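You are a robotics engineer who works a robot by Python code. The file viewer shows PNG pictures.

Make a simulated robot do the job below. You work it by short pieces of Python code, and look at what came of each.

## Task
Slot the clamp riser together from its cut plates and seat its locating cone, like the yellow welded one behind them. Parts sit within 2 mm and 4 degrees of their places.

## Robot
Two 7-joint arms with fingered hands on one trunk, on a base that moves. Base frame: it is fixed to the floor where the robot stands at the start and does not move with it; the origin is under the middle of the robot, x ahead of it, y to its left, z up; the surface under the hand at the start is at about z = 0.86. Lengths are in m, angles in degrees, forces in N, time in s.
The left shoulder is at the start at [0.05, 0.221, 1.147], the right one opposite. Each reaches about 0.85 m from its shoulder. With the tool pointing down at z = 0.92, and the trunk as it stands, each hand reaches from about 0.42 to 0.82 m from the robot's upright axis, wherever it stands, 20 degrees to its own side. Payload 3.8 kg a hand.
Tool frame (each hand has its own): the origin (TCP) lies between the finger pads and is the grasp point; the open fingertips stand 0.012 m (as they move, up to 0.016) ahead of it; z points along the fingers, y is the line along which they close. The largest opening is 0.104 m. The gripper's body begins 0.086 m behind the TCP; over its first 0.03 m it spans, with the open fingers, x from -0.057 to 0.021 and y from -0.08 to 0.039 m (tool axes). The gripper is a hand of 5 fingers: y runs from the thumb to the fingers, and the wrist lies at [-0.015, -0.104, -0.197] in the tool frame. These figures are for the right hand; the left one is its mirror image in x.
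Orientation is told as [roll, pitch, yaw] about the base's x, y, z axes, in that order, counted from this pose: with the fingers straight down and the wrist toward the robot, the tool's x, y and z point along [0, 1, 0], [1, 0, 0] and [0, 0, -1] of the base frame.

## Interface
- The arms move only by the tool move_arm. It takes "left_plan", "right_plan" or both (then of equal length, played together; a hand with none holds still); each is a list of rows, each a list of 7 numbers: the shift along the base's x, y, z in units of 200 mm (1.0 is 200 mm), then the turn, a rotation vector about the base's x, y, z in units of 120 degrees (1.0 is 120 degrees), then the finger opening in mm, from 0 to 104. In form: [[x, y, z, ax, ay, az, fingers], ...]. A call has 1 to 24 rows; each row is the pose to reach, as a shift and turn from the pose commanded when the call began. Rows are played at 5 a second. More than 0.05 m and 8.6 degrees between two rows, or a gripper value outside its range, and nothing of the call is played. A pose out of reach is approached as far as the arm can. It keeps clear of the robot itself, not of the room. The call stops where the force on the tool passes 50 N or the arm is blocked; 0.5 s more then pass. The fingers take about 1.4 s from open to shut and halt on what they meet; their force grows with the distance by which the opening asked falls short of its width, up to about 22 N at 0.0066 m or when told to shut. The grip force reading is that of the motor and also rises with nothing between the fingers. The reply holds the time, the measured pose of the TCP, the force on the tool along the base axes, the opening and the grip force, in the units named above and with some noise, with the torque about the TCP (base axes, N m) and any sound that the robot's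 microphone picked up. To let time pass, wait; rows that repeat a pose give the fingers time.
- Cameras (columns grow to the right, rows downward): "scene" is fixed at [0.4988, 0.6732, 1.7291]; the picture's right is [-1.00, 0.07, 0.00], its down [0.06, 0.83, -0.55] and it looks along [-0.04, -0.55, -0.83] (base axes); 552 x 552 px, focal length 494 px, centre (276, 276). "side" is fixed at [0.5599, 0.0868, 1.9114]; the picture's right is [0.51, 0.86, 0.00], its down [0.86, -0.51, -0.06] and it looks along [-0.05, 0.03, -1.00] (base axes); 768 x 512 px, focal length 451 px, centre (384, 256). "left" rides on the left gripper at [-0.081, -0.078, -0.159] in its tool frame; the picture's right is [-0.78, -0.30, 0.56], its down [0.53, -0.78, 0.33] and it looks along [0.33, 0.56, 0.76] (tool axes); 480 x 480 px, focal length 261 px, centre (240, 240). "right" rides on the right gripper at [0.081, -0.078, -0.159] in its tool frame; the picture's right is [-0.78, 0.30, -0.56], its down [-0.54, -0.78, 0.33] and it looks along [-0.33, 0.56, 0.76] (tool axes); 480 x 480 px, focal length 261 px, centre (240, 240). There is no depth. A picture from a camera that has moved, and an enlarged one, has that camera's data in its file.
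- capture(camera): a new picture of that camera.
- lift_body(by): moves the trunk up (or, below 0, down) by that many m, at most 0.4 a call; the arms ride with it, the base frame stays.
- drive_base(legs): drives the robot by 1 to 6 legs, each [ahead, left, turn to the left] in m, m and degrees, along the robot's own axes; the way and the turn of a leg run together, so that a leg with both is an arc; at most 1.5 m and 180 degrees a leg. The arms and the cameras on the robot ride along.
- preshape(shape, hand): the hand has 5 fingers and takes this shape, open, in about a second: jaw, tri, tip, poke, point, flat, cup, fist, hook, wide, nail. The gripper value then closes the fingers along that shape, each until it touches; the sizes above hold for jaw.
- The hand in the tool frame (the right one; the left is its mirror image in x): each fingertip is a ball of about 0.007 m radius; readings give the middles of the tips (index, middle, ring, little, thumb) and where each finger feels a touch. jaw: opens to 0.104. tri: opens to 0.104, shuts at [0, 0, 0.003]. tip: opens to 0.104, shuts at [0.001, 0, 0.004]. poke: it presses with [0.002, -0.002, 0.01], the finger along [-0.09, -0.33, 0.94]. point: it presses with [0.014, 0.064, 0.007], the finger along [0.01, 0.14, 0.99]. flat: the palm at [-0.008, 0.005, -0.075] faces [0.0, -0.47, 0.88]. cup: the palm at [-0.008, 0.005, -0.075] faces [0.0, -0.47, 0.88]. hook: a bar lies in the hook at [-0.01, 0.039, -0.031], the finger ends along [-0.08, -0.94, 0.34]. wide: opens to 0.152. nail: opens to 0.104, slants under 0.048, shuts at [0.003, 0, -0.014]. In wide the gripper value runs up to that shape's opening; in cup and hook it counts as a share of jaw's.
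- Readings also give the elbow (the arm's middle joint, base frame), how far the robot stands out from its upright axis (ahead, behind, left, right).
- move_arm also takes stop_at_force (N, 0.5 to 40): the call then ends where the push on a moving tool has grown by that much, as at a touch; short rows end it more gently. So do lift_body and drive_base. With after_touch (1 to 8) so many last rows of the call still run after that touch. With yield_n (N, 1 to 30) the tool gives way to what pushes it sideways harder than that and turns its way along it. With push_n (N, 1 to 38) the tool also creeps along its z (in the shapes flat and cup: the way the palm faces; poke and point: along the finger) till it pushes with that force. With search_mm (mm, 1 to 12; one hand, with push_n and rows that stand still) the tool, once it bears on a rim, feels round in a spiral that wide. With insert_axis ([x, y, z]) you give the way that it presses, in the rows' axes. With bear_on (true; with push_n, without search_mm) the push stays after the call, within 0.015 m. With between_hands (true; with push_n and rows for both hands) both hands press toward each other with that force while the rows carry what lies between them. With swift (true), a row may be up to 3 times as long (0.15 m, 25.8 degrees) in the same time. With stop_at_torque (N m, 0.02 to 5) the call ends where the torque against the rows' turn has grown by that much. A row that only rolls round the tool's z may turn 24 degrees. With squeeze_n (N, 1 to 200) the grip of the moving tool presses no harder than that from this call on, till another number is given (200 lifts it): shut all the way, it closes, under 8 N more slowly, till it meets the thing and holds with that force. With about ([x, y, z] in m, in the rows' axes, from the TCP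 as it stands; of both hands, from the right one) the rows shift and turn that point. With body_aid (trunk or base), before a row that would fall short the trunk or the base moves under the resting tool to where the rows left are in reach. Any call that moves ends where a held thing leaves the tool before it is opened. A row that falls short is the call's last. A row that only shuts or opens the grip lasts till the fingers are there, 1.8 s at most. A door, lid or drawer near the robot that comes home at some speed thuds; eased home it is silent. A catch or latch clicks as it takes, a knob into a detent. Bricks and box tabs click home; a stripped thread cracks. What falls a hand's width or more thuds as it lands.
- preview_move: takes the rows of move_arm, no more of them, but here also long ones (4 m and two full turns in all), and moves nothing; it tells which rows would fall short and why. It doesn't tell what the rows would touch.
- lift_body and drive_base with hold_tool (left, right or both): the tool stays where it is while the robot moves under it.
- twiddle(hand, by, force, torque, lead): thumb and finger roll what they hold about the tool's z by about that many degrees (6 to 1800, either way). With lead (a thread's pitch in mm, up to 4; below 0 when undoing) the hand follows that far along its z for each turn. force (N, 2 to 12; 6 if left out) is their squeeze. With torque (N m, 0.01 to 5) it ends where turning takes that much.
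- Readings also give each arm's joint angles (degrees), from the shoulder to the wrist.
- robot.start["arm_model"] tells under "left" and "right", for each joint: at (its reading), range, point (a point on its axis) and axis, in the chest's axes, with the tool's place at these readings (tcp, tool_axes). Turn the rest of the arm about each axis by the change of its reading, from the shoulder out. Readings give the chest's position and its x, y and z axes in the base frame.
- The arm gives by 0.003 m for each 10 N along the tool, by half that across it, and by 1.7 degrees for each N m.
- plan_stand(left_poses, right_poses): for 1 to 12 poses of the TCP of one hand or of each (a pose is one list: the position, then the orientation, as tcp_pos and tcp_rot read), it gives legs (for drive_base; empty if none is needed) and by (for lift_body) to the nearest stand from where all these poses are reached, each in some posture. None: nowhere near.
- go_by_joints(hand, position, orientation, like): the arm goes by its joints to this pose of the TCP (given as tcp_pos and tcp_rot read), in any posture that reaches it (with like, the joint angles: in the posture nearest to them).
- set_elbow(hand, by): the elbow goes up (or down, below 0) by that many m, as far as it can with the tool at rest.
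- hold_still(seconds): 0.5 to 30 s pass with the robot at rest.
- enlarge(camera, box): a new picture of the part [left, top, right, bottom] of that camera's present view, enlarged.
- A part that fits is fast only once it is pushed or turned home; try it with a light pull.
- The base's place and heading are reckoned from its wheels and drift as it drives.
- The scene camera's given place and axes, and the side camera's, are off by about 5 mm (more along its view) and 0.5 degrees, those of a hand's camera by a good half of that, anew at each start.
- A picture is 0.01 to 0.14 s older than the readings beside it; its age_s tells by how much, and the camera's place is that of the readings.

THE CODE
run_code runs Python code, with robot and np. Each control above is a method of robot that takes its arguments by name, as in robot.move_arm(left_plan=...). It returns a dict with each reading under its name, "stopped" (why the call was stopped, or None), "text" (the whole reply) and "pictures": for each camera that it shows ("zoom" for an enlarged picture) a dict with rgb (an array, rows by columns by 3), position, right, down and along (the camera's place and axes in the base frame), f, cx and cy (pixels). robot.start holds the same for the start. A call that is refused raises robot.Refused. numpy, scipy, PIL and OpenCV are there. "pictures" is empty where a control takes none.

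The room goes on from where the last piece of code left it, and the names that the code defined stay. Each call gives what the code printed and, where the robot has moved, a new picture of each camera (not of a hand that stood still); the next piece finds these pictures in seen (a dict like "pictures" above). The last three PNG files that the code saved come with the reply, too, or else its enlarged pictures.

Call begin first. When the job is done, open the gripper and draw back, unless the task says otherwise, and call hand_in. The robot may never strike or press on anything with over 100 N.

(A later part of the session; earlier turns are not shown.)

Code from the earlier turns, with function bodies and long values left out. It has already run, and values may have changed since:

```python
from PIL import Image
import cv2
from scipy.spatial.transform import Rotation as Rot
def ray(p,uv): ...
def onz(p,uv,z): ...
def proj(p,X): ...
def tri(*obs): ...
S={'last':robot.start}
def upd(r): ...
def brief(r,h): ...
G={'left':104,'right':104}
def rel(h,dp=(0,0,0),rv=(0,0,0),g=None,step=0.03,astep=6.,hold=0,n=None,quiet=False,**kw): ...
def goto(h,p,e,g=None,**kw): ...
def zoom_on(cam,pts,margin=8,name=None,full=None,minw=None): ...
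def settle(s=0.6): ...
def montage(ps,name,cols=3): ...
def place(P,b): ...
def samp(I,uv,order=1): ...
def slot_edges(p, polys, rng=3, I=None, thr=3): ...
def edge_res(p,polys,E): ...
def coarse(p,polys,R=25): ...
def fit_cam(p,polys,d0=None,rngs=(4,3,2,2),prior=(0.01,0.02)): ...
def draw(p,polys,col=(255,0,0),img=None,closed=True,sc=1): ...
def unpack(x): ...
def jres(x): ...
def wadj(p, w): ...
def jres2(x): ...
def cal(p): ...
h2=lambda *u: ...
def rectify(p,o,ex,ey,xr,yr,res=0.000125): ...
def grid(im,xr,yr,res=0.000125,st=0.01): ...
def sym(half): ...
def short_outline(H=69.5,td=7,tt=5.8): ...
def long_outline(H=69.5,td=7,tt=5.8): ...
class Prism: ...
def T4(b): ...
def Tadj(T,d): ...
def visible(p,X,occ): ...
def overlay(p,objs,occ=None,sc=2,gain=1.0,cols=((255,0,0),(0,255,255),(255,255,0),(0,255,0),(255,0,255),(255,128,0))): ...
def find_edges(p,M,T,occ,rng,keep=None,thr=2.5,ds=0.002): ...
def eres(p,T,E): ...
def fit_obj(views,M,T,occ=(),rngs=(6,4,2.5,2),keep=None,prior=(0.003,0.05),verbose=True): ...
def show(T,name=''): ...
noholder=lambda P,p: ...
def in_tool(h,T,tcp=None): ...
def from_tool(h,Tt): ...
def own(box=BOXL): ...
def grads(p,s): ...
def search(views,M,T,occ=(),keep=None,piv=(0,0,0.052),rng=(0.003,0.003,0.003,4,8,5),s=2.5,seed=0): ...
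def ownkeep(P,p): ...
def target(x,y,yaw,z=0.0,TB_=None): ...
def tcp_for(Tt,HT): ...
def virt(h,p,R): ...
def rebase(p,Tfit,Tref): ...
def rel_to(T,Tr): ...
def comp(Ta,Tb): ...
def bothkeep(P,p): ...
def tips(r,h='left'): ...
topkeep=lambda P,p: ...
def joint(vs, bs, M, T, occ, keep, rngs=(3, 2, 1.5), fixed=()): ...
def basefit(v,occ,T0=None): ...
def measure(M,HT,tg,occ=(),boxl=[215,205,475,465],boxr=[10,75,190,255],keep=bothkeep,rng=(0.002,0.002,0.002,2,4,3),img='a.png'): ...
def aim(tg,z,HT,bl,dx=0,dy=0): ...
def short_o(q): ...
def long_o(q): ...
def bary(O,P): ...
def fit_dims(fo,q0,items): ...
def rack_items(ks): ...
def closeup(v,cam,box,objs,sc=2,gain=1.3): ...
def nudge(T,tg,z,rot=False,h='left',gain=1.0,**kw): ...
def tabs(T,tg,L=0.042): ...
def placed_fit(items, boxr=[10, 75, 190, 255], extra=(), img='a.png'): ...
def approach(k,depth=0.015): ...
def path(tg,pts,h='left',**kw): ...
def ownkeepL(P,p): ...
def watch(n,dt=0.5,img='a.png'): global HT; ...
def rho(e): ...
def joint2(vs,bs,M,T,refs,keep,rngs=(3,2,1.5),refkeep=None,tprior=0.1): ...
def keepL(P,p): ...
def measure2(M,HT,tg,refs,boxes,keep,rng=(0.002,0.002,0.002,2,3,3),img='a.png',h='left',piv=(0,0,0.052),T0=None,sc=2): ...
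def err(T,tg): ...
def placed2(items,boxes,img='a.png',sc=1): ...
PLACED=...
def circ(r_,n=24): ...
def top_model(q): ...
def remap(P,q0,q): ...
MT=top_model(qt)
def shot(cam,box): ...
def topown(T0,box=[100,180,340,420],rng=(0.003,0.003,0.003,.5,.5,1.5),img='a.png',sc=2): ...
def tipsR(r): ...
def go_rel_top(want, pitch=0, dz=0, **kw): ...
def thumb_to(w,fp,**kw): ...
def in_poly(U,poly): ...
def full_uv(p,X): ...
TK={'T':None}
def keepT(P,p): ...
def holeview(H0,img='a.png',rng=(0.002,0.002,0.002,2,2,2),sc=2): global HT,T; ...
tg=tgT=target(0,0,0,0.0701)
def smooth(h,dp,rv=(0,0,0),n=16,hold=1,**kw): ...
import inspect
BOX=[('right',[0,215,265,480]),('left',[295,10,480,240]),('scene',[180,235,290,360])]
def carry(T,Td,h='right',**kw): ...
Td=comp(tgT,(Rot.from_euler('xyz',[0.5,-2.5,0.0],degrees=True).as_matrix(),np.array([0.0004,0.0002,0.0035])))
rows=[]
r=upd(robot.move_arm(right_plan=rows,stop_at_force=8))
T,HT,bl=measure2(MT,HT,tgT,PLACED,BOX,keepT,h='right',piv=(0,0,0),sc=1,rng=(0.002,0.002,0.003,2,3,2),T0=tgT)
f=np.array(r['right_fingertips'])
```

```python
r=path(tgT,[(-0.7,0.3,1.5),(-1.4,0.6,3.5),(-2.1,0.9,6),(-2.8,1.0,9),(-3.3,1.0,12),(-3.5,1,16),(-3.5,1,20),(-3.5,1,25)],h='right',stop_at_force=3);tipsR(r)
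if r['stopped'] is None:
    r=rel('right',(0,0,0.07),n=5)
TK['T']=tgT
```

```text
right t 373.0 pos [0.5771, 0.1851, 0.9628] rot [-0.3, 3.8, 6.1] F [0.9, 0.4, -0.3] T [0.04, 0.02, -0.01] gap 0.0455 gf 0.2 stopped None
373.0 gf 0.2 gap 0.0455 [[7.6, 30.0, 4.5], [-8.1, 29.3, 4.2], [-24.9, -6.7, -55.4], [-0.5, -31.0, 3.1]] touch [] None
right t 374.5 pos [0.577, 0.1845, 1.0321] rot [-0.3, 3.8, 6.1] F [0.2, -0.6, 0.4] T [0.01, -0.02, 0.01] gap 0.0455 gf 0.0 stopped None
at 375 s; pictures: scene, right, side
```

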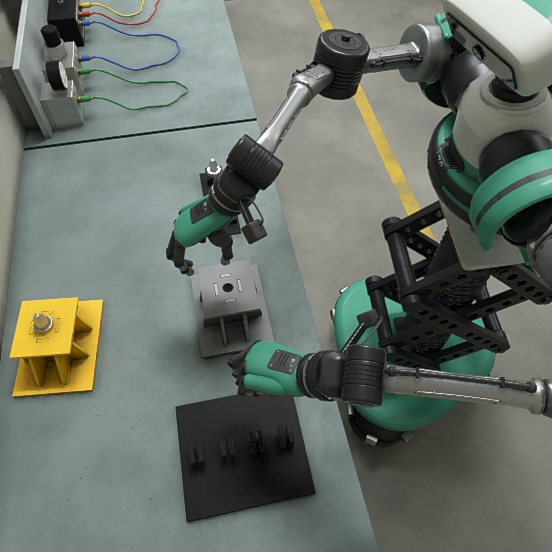

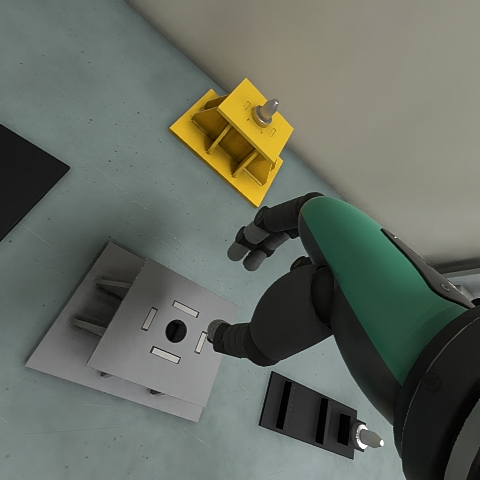

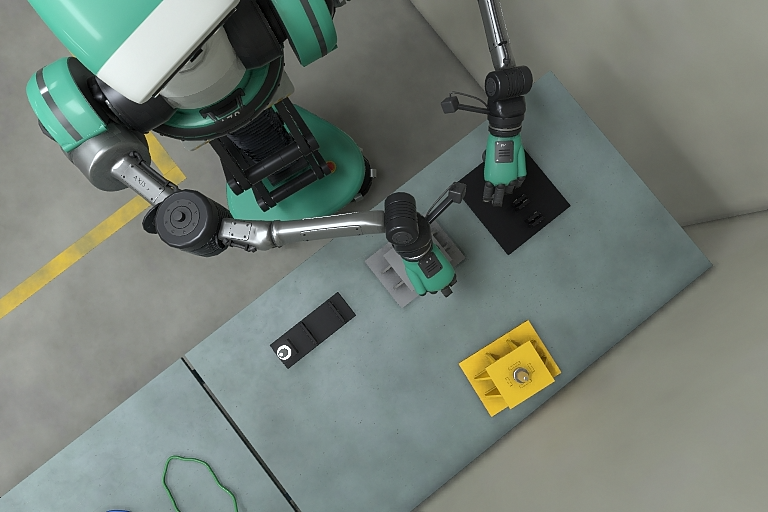

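```python
BOX2=[('right',[15,220,245,450]),('left',[295,10,480,240]),('scene',[180,250,290,360])]
kall=lambda P,p:np.ones(len(P),bool)
T,_,bl=measure2(MT,HT,tgT,PLACED,BOX2,kall,h='right',piv=(0,0,0),sc=1,rng=(0.002,0.002,0.003,2,3,2),T0=tgT)
TTOP=T
z1=shot('right',[235,85,295,145]);z2=shot('right',[330,400,400,470]);z3=shot('scene',[188,145,238,195])
montage([z1['rgb'],z2['rgb'],z3['rgb']],'b.png',3)
```

```text
joint [(421, 0.27, 0.26), (458, 0.21, 0.28), (440, 0.27, 0.19)]
base(right) [547.02 178.44 865.04] [-0.05  0.03  7.59]
base(left) [547.38 178.49 865.96] [ 0.06 -0.07  7.54]
base(scene) [546.74 179.6  866.89] [-0.05 -0.03  7.49]
PART-TARGET [0.53 0.03 0.11] [ 0.14 -0.16  0.07]
in hand [-23.42  -2.21 -98.63] [ 0.28 -3.94  1.54]
at 375 s; pictures: a.png, b.png
```

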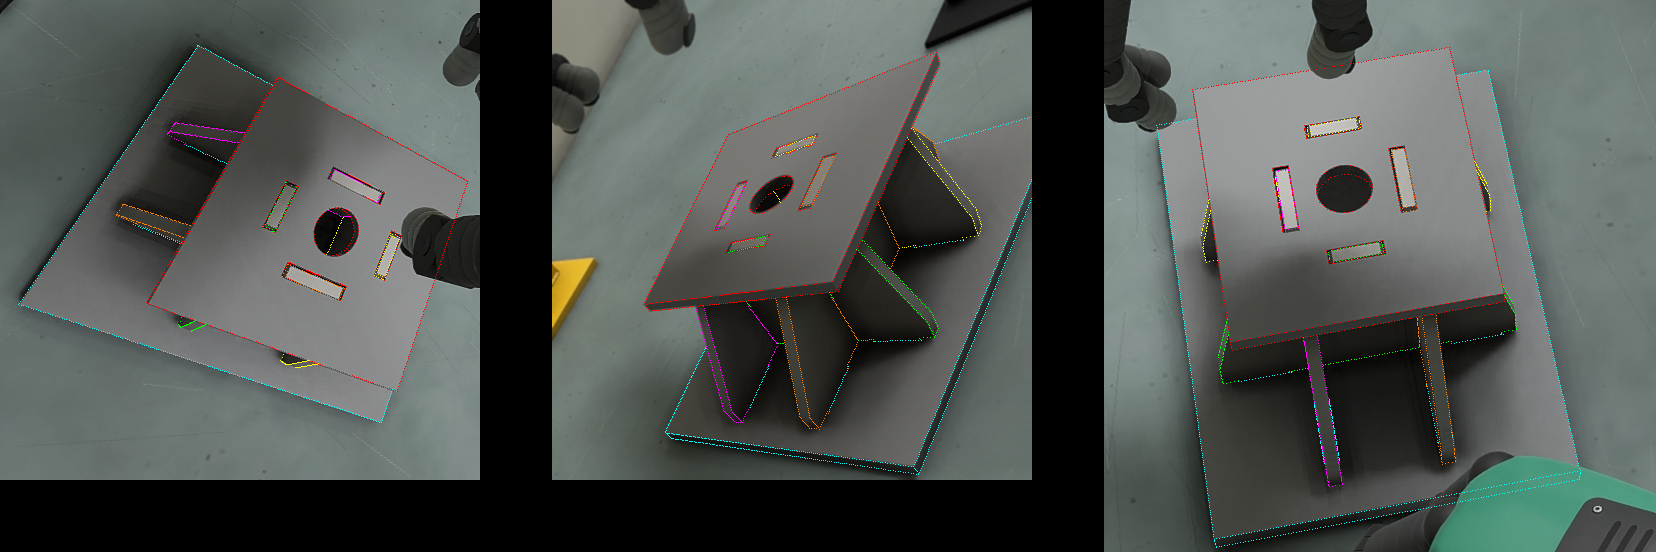

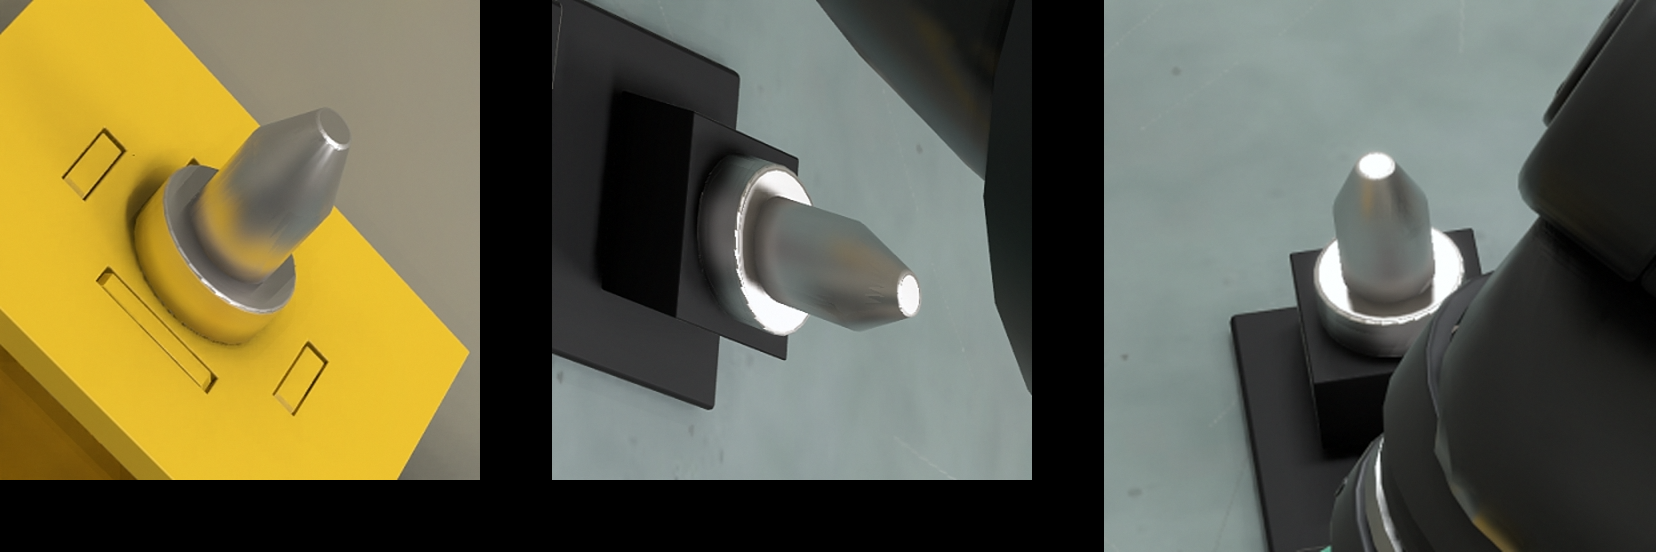

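```python
r=goto('right',(0.570,-0.16,1.01),(0,0,0),g=60,step=0.03,hold=2)
print(r['right_joint angles'])
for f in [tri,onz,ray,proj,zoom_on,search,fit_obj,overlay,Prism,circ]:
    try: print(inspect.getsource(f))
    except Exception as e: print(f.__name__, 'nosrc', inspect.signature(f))
```

```text
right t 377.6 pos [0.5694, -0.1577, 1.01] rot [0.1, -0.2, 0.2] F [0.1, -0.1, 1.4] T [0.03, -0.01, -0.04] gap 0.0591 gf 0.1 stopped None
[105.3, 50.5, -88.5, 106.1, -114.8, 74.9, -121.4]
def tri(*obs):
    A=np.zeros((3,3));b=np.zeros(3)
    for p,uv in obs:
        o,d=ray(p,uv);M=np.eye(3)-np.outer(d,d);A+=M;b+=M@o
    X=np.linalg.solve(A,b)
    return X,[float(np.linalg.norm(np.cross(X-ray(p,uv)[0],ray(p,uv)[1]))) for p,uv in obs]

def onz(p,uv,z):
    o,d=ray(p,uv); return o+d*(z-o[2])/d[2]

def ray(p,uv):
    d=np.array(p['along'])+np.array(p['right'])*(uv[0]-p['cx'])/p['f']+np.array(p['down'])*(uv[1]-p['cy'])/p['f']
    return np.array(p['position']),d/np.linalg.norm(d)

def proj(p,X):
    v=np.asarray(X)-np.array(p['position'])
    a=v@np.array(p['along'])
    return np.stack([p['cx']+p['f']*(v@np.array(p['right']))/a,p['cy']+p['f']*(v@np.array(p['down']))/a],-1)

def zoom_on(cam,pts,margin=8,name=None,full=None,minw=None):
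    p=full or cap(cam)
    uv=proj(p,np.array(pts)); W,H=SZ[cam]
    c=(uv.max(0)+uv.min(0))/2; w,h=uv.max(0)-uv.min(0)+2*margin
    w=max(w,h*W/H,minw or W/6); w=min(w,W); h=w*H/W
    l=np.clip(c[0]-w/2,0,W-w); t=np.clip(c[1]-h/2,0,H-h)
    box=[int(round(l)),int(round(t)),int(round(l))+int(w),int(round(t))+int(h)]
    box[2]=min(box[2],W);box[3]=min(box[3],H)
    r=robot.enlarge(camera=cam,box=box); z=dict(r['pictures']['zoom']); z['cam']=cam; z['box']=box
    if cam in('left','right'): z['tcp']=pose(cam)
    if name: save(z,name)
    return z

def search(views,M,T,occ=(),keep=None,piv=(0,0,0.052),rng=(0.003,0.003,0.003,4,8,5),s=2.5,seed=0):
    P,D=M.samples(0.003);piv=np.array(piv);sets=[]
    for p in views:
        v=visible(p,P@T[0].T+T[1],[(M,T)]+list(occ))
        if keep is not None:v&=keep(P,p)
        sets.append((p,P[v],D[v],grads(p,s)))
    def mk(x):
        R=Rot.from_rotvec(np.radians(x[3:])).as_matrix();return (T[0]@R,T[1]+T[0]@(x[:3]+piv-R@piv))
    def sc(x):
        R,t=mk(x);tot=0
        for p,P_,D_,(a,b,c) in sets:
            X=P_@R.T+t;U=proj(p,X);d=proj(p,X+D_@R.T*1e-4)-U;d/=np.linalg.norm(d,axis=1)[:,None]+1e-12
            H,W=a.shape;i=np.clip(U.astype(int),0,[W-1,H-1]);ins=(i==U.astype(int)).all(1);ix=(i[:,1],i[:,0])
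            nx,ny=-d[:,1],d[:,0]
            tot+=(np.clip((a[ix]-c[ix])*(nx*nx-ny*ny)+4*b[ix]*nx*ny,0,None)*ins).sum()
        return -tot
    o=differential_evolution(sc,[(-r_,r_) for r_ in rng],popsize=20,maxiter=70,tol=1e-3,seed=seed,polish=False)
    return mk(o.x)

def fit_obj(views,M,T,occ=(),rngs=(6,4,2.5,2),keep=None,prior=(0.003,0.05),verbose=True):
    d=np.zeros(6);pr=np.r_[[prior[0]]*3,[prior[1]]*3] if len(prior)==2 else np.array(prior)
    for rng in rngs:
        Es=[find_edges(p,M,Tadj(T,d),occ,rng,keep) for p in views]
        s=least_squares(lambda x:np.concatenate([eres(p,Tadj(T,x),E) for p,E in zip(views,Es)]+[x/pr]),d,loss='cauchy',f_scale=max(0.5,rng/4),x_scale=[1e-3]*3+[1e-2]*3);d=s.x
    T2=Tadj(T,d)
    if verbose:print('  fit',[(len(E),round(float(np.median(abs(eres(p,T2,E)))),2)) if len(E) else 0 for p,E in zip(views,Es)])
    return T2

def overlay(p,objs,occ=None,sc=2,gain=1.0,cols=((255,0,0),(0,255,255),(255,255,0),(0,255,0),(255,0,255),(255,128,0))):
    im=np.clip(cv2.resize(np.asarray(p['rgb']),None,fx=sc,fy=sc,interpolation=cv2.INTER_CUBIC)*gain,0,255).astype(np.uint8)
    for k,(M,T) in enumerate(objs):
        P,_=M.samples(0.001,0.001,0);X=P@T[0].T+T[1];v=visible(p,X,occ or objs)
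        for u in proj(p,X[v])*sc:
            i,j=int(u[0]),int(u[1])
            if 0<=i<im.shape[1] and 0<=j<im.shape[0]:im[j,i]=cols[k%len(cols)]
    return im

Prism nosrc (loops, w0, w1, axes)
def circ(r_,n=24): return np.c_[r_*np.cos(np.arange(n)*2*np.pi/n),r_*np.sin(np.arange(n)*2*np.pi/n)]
at 378 s; pictures: scene, right, side
```

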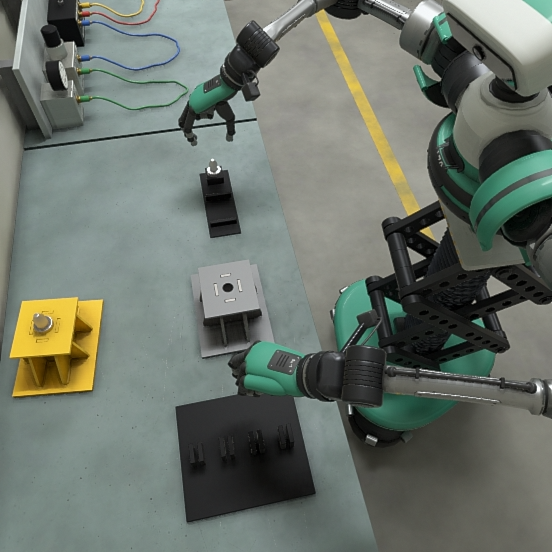

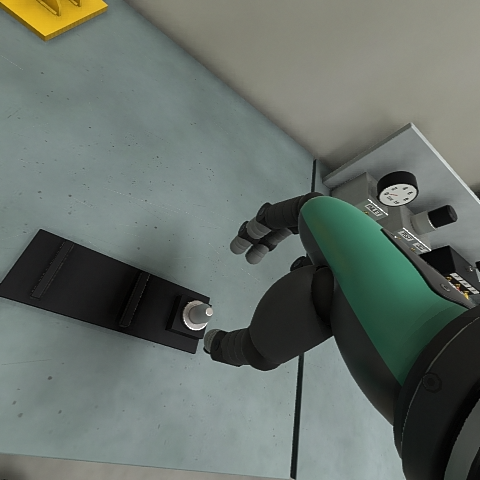

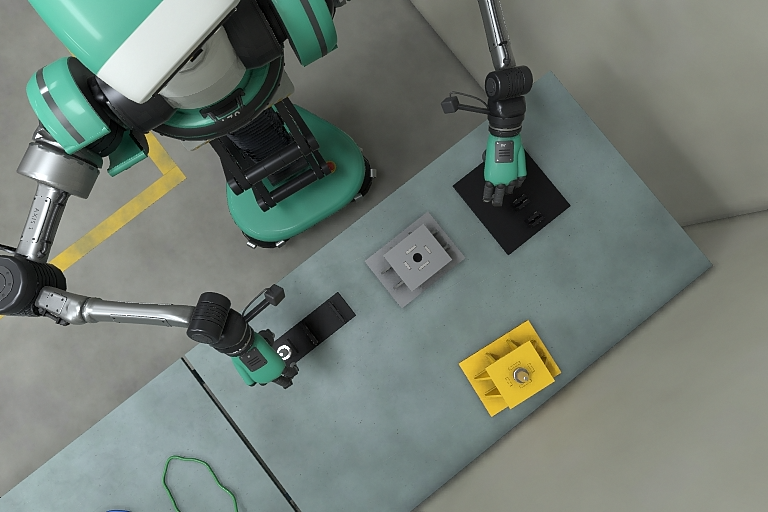

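```python
zc1=shot('right',[158,275,238,355]);zc2=shot('scene',[188,148,238,198]);zc3=shot('side',[248,328,320,376])
zc0=z2
montage([zc1['rgb'],zc2['rgb'],zc3['rgb']],'b.png',3)
def blob(z,seed,th=235):
    g=z['rgb'].min(2)>th
    n,l=cv2.connectedComponents(g.astype(np.uint8))
    ys,xs=np.nonzero(l==l[seed[1],seed[0]]);return np.array([xs.mean()+.5,ys.mean()+.5]),len(xs)
print(blob(zc0,(356,295)))
```

```text
(array([356.8821, 295.1282]), 581)
at 378 s; pictures: none, as the robot has not moved
```

View /workdir/runs/start0/b.png

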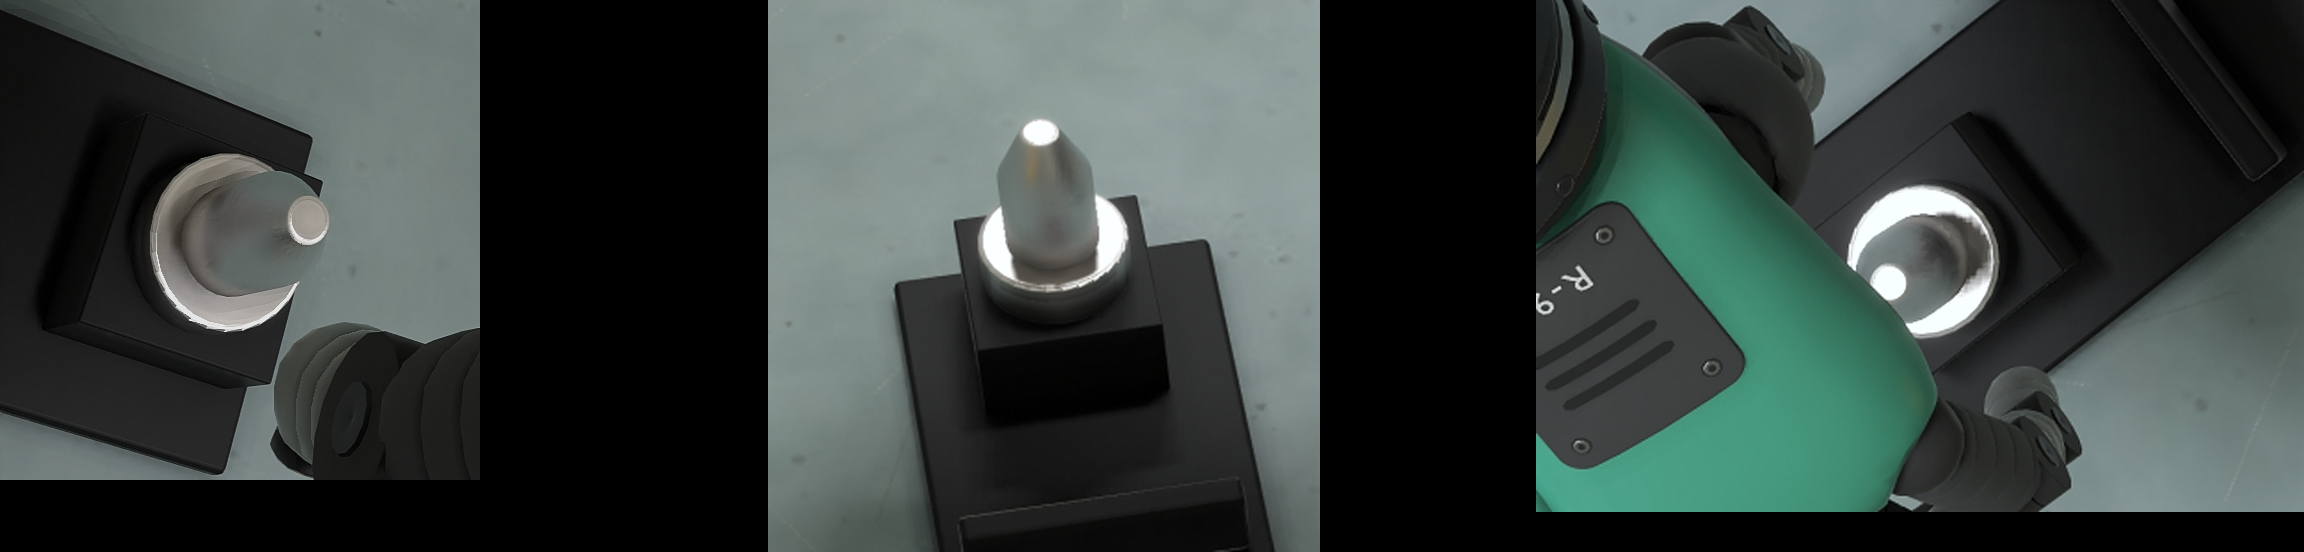

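```python
tip,res=tri((zc0,(356.9,295.1)),(zc1,(308.5,220.5)),(zc2,(1040.5-768,132)),(zc3,(1889-1536,283)))
print(tip,res)
def cone_overlay(z,base,prof,R=np.eye(3),sc=1,gam=1.0):
    im=cv2.resize(np.asarray(z['rgb']),None,fx=sc,fy=sc,interpolation=cv2.INTER_CUBIC).copy()
    im=(255*(im/255.)**gam).astype(np.uint8)
    for k,(r_,h_) in enumerate(prof):
        P=np.c_[circ(r_*1e-3,90),np.full(90,h_*1e-3)]@R.T+base
        for u in proj(z,P)*sc:
            i,j=int(u[0]),int(u[1])
            if 0<=i<im.shape[1] and 0<=j<im.shape[0]:im[j,i]=[(255,0,0),(0,255,0),(0,128,255),(255,0,255),(255,255,0)][k%5]
    return im
prof=[(16,-44),(16,-34),(10,-34),(10,-14),(3.6,0)]
# per view: axis through the seen tip at the triangulated height
ims=[cone_overlay(z,onz(z,uv,tip[2]),prof,gam=0.7) for z,uv in [(zc0,(356.9,295.1)),(zc1,(308.5,220.5)),(zc2,(1040.5-768,132))]]
montage(ims,'a.png',3)
```

```text
[ 0.5757 -0.1831  0.9231] [0.0005117953987026537, 0.0005048435069635478, 0.0004239724031125166, 0.0004945543177125008]
at 378 s; pictures: a.png
```

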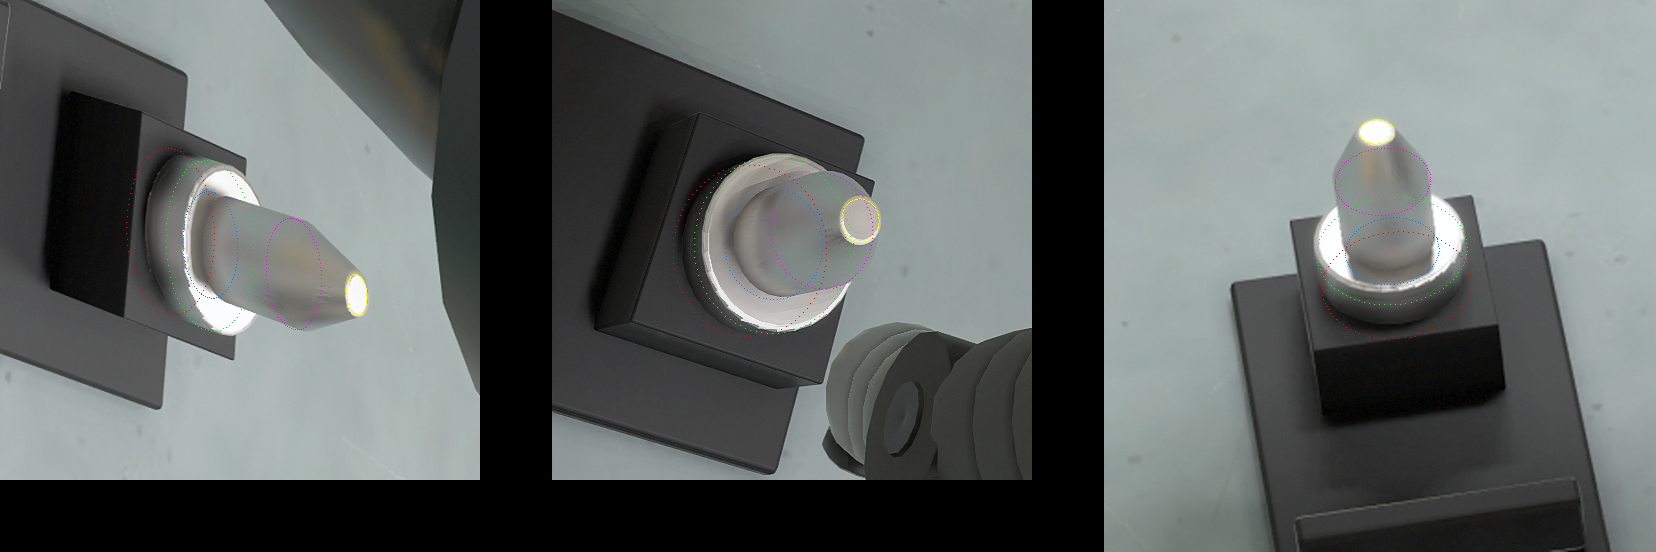

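View /workdir/runs/start0/a.png

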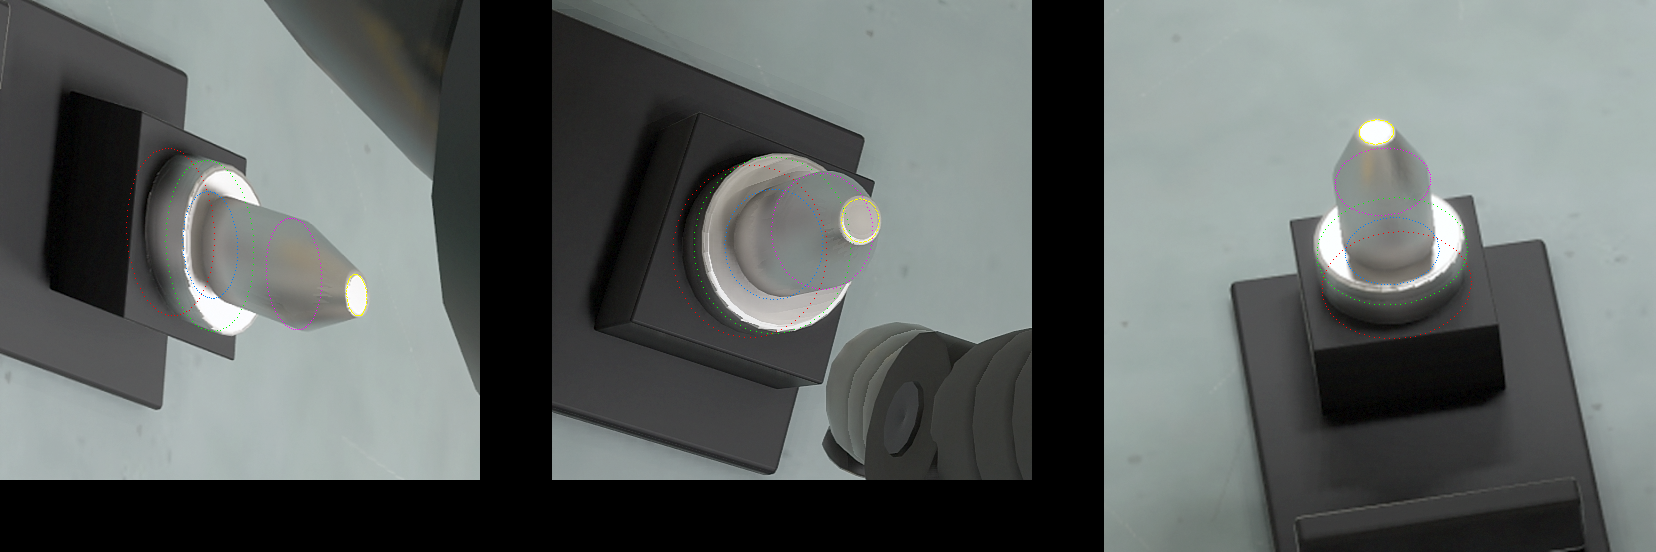

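```python
prof=[(16,-39.7),(16,-29.7),(10,-29.7),(10,-14),(3.7,0)]
r=goto('right',(tip[0]-0.001,tip[1],0.945),(0,0,0),g=46,step=0.02,hold=3)
settle(0.5)
z=shot('right',[180,250,280,350])
Image.fromarray(cone_overlay(z,tip,prof,sc=2,gam=0.7)).save('a.png')
print(z['tcp'][0]);tipsR(S['last'])
```

```text
right t 379.0 pos [0.5753, -0.1858, 0.9462] rot [0.0, 0.0, -0.3] F [-0.3, -0.9, 0.5] T [-0.01, 0.0, -0.02] gap 0.0449 gf 0.1 stopped None
[ 0.5751 -0.1871  0.9459]
379.5 gf 0.0 gap 0.0449 [[9.1, 29.3, 4.3], [-8.200000000000001, 29.8, 4.1000000000000005], [-24.9, -6.7, -55.4], [0.3, -31.6, 3.1]] touch [] [-0.15, -0.1, -0.09]
at 380 s; pictures: scene, right, side, a.png
```

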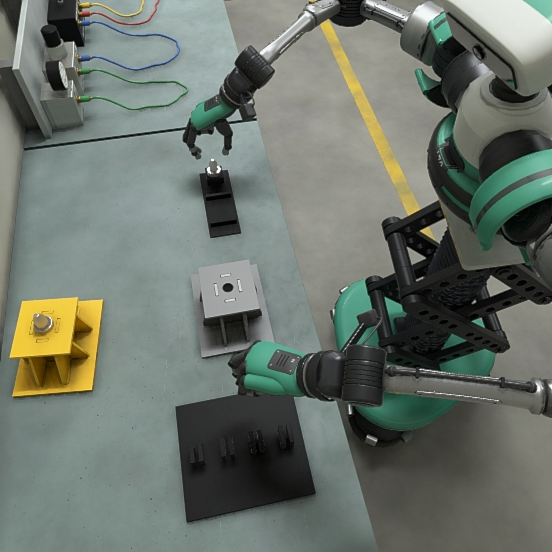

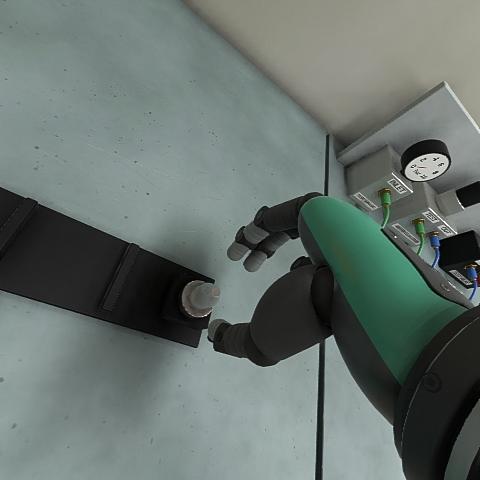

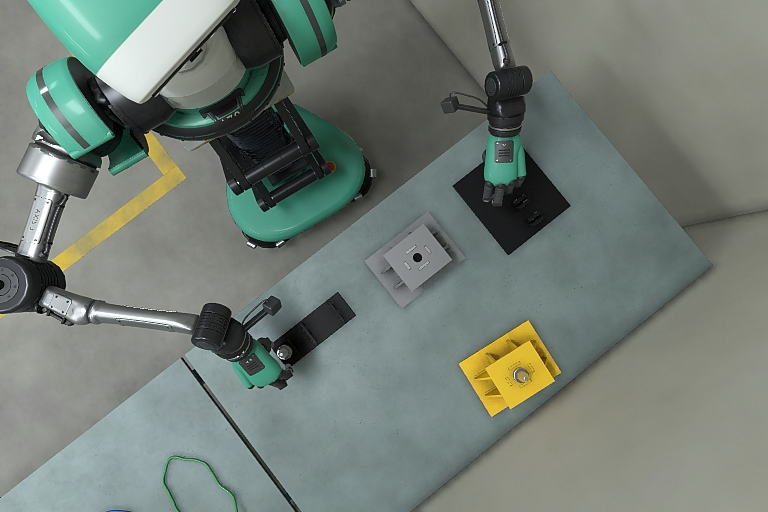

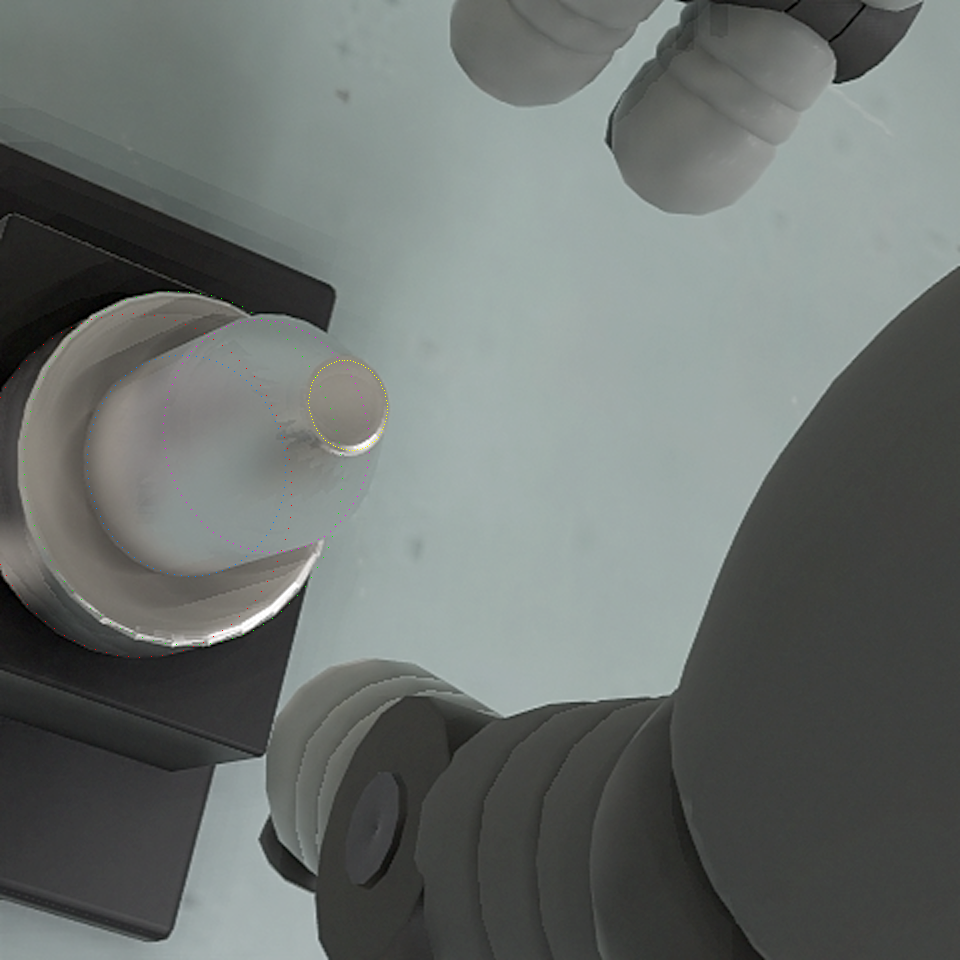

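```python
r=goto('right',(tip[0]-0.001,tip[1]-0.0005,0.925),(0,0,0),n=3,hold=2,stop_at_force=4)
r=goto('right',(tip[0]-0.001,tip[1],0.9062),(0,0,0),n=3,hold=3,stop_at_force=4)
settle(0.5)
z=shot('right',[190,230,290,330])
zs=shot('scene',[178,130,248,200])
montage([cone_overlay(z,tip,prof,sc=2,gam=0.7),cone_overlay(zs,tip,prof,sc=2,gam=0.7)],'a.png',2)
print(z['tcp'][0],tip);tipsR(S['last'])
```

```text
right t 380.9 pos [0.5736, -0.1834, 0.9249] rot [0.0, 0.1, 0.0] F [0.4, -0.2, 0.3] T [0.01, 0.01, 0.02] gap 0.0449 gf 0.0 stopped None
right t 382.4 pos [0.5761, -0.1841, 0.9047] rot [0.0, 0.1, 0.0] F [-0.5, 0.2, 0.1] T [0.0, 0.0, 0.0] gap 0.0449 gf 0.0 stopped None
[ 0.5743 -0.1838  0.9042] [ 0.5757 -0.1831  0.9231]
382.9 gf 0.1 gap 0.0449 [[9.1, 29.3, 4.3], [-8.200000000000001, 29.8, 4.1000000000000005], [-24.9, -6.7, -55.4], [0.3, -31.6, 3.1]] touch [] [-0.03, 0.2, 0.17]
at 383 s; pictures: scene, right, side
```

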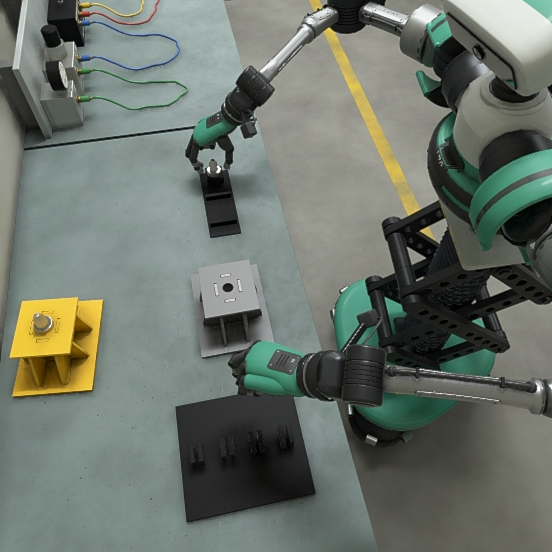

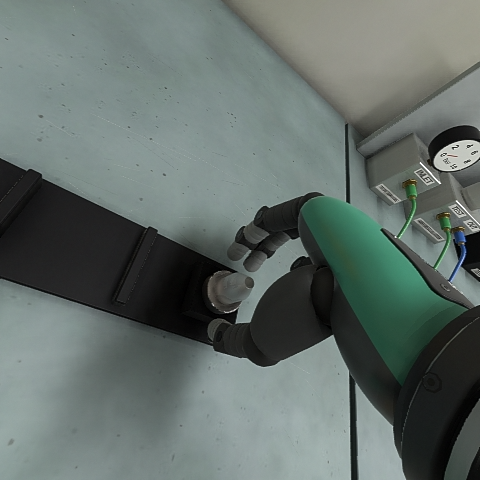

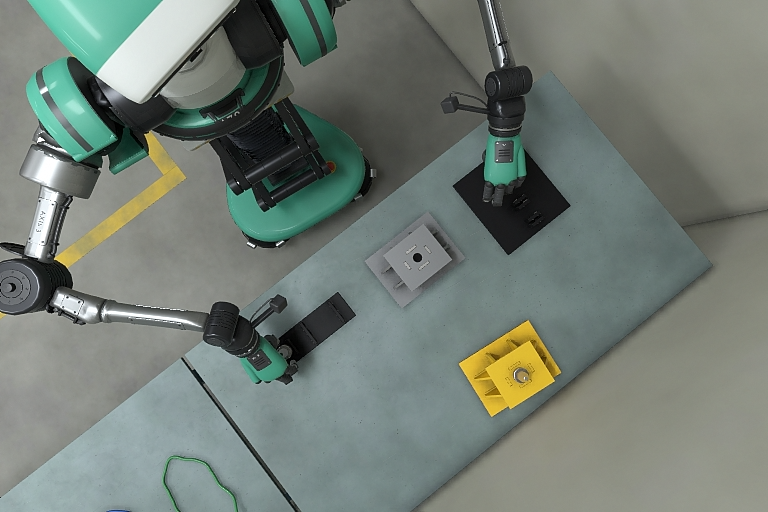

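View /workdir/runs/start0/a.png

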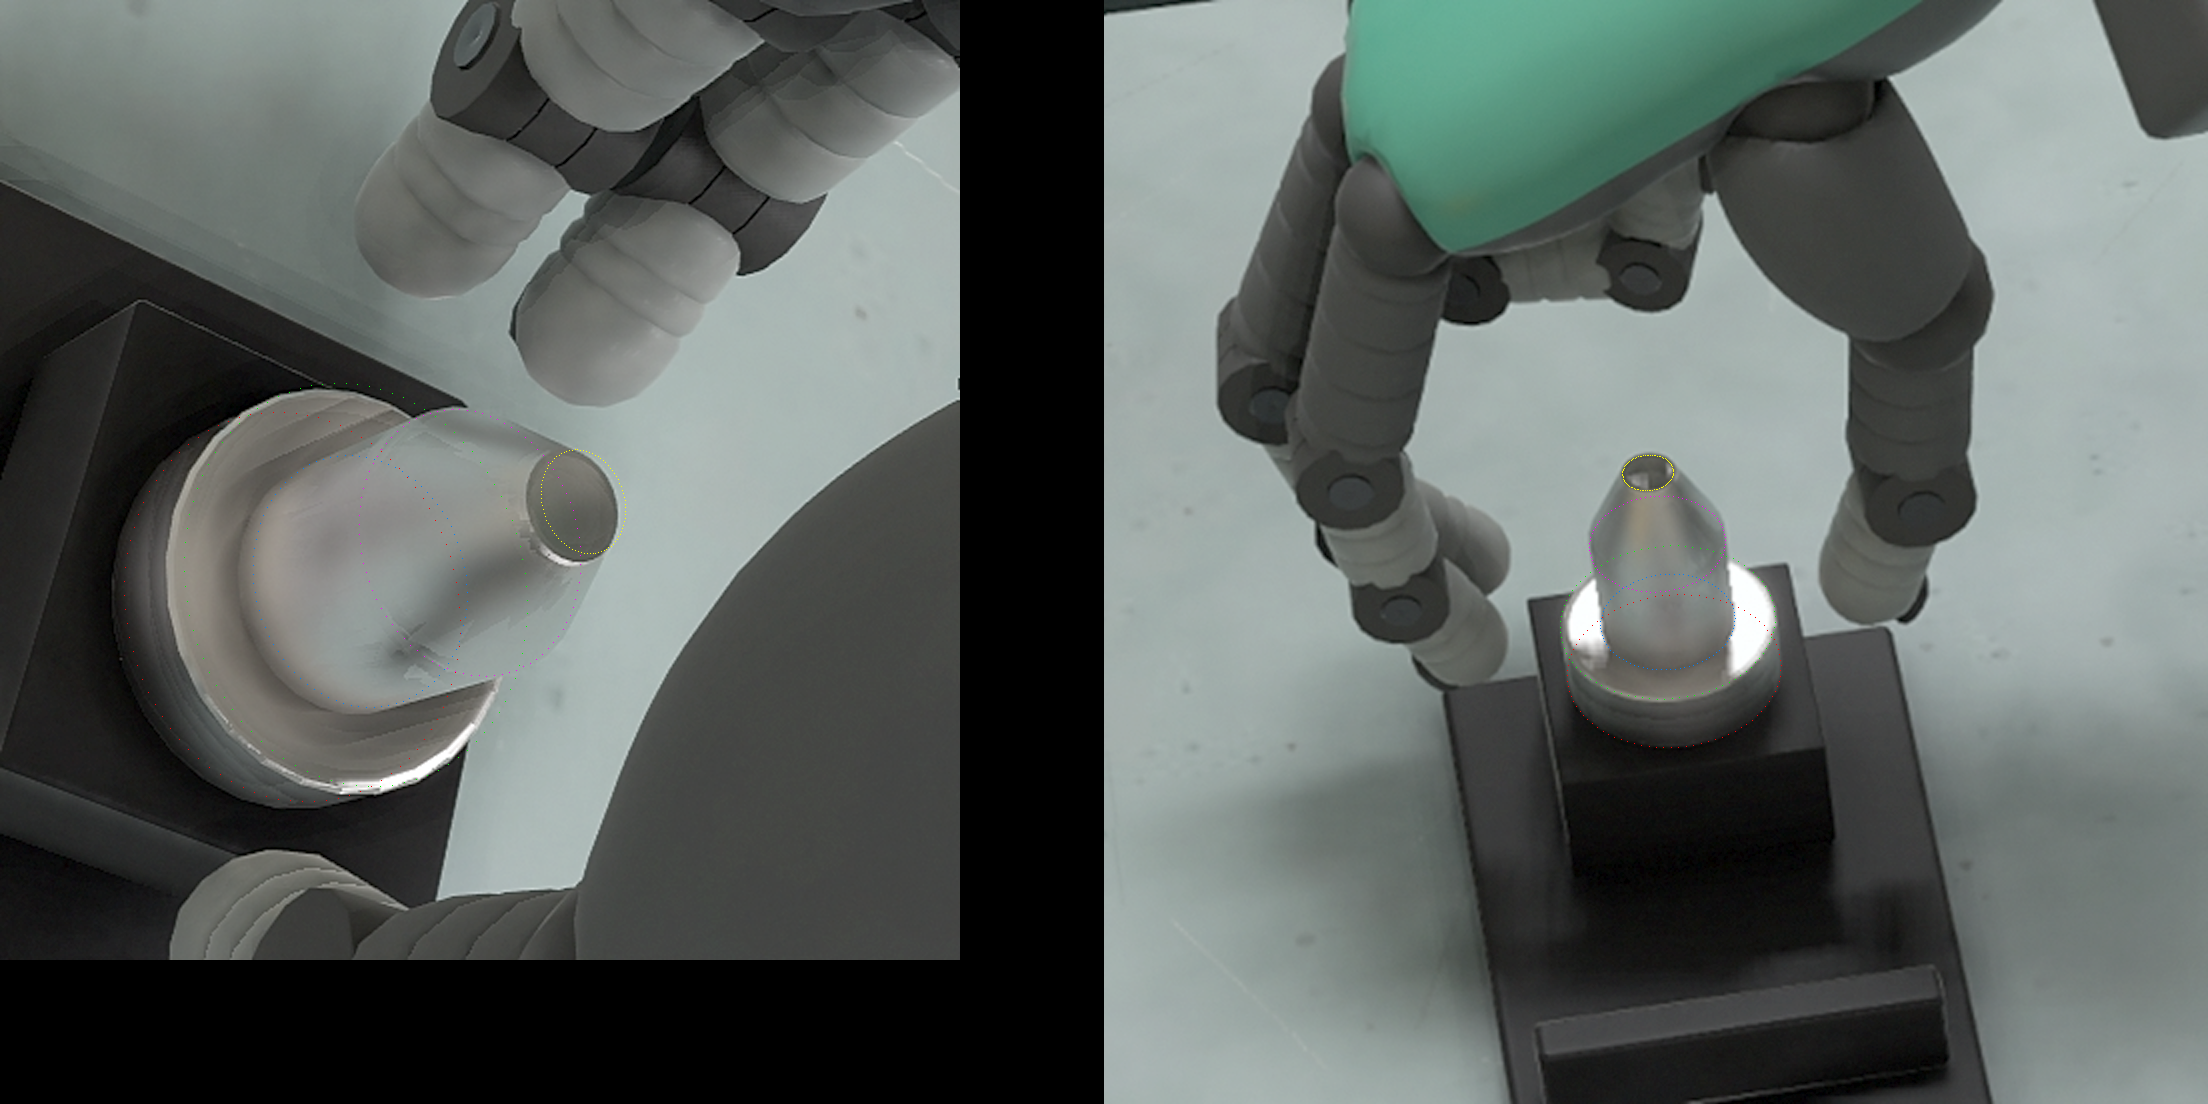

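```python
rows=[[0,0,0,0,0,0,g_] for g_ in (40,34,29,25,22,19,16,13,12,12,12)]
G['right']=12
r=upd(robot.move_arm(right_plan=rows,squeeze_n=10));brief(r,'right');tipsR(r)
r=settle(0.6);tipsR(r)
z=shot('right',[190,230,290,330])
zs=shot('scene',[178,130,248,200])
montage([cone_overlay(z,tip,prof,sc=1,gam=0.7),cone_overlay(zs,tip,prof,sc=1,gam=0.7)],'a.png',2)
```

```text
right t 386.4 pos [0.5765, -0.1832, 0.9059] rot [-0.1, -0.1, 0.1] F [-0.3, -0.1, 0.7] T [-0.01, -0.08, 0.01] gap 0.0195 gf 10.2 stopped None
386.4 gf 10.2 gap 0.0195 [[8.1, 16.299999999999997, 3.2], [-9.5, 17.7, 4.1000000000000005], [-24.7, -4.8, -64.10000000000001], [0.6, -14.4, 1.7]] touch [9.0, 10.8, None, None, 4.2] [-0.11, -0.09, 0.48]
386.9 gf 10.0 gap 0.0196 [[8.1, 16.299999999999997, 3.2], [-9.5, 17.7, 4.1000000000000005], [-24.7, -4.8, -64.10000000000001], [0.6, -14.4, 1.7]] touch [9.2, 11.1, None, None, 3.7] [0.07, -0.89, 1.99]
at 387 s; pictures: scene, right, side, a.png
```

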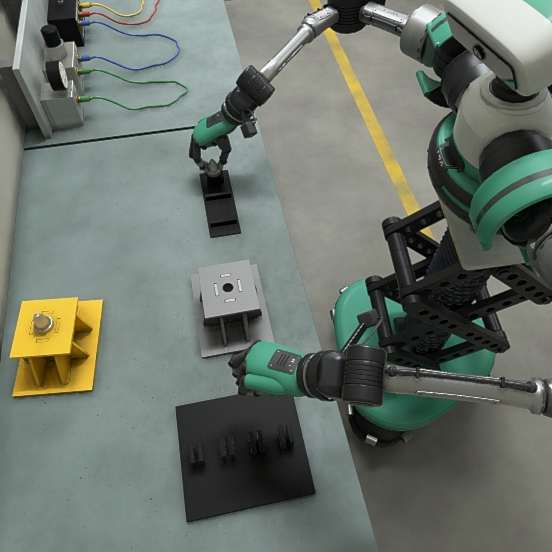

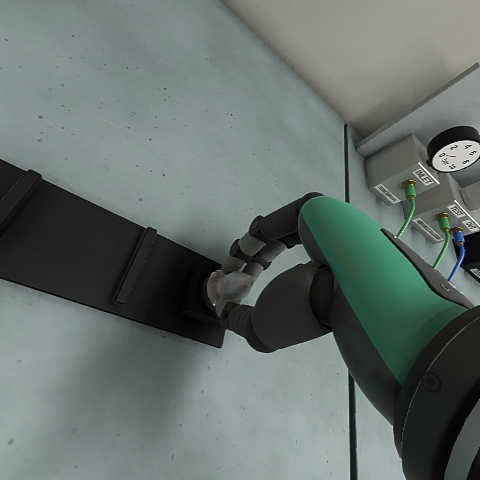

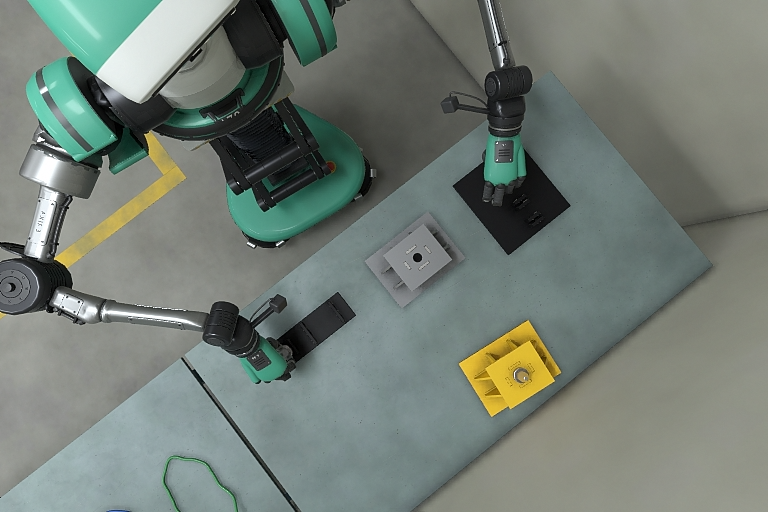

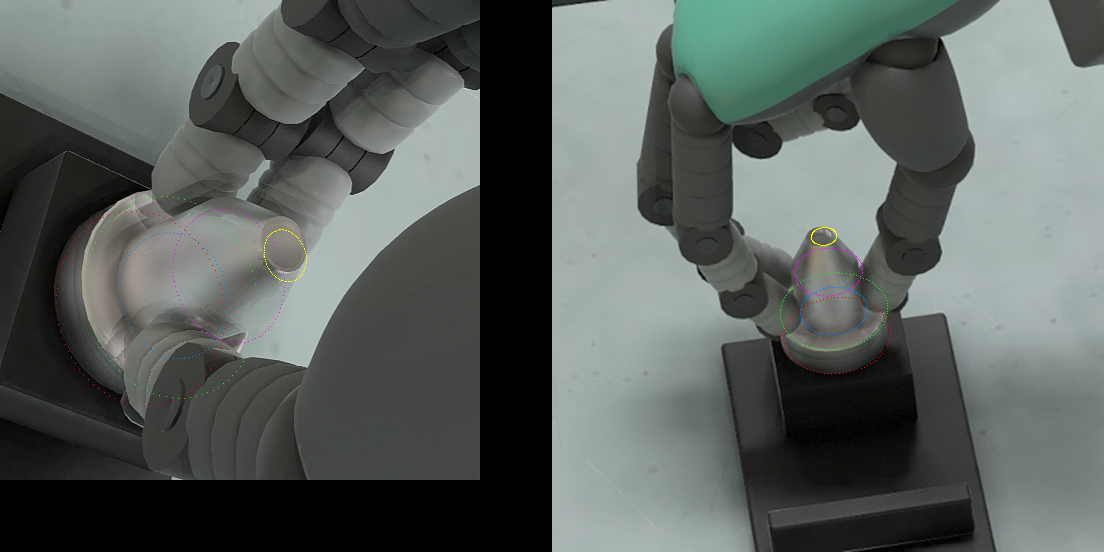

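```python
r=rel('right',(0,0,0.012),n=6,hold=3,stop_at_force=8);tipsR(r)
z=shot('right',[190,230,290,330])
zs=shot('scene',[178,130,248,200])
t_=tip+np.array([0,0,0.012])
montage([cone_overlay(z,t_,prof,sc=1,gam=0.7),cone_overlay(zs,t_,prof,sc=1,gam=0.7)],'a.png',2)
```

```text
right t 389.2 pos [0.5755, -0.1833, 0.9187] rot [-0.1, 0.1, 0.0] F [0.2, 0.3, -1.2] T [-0.02, 0.04, 0.02] gap 0.0158 gf 9.8 stopped None
389.2 gf 9.8 gap 0.0158 [[9.4, 15.6, 3.6], [-9.2, 13.299999999999999, 2.3], [-24.7, -4.8, -64.10000000000001], [-0.4, -12.4, 2.1]] touch [3.3, 2.7, None, None, 2.6] [0.11, 0.3, -1.22]
at 389 s; pictures: scene, right, side, a.png
```

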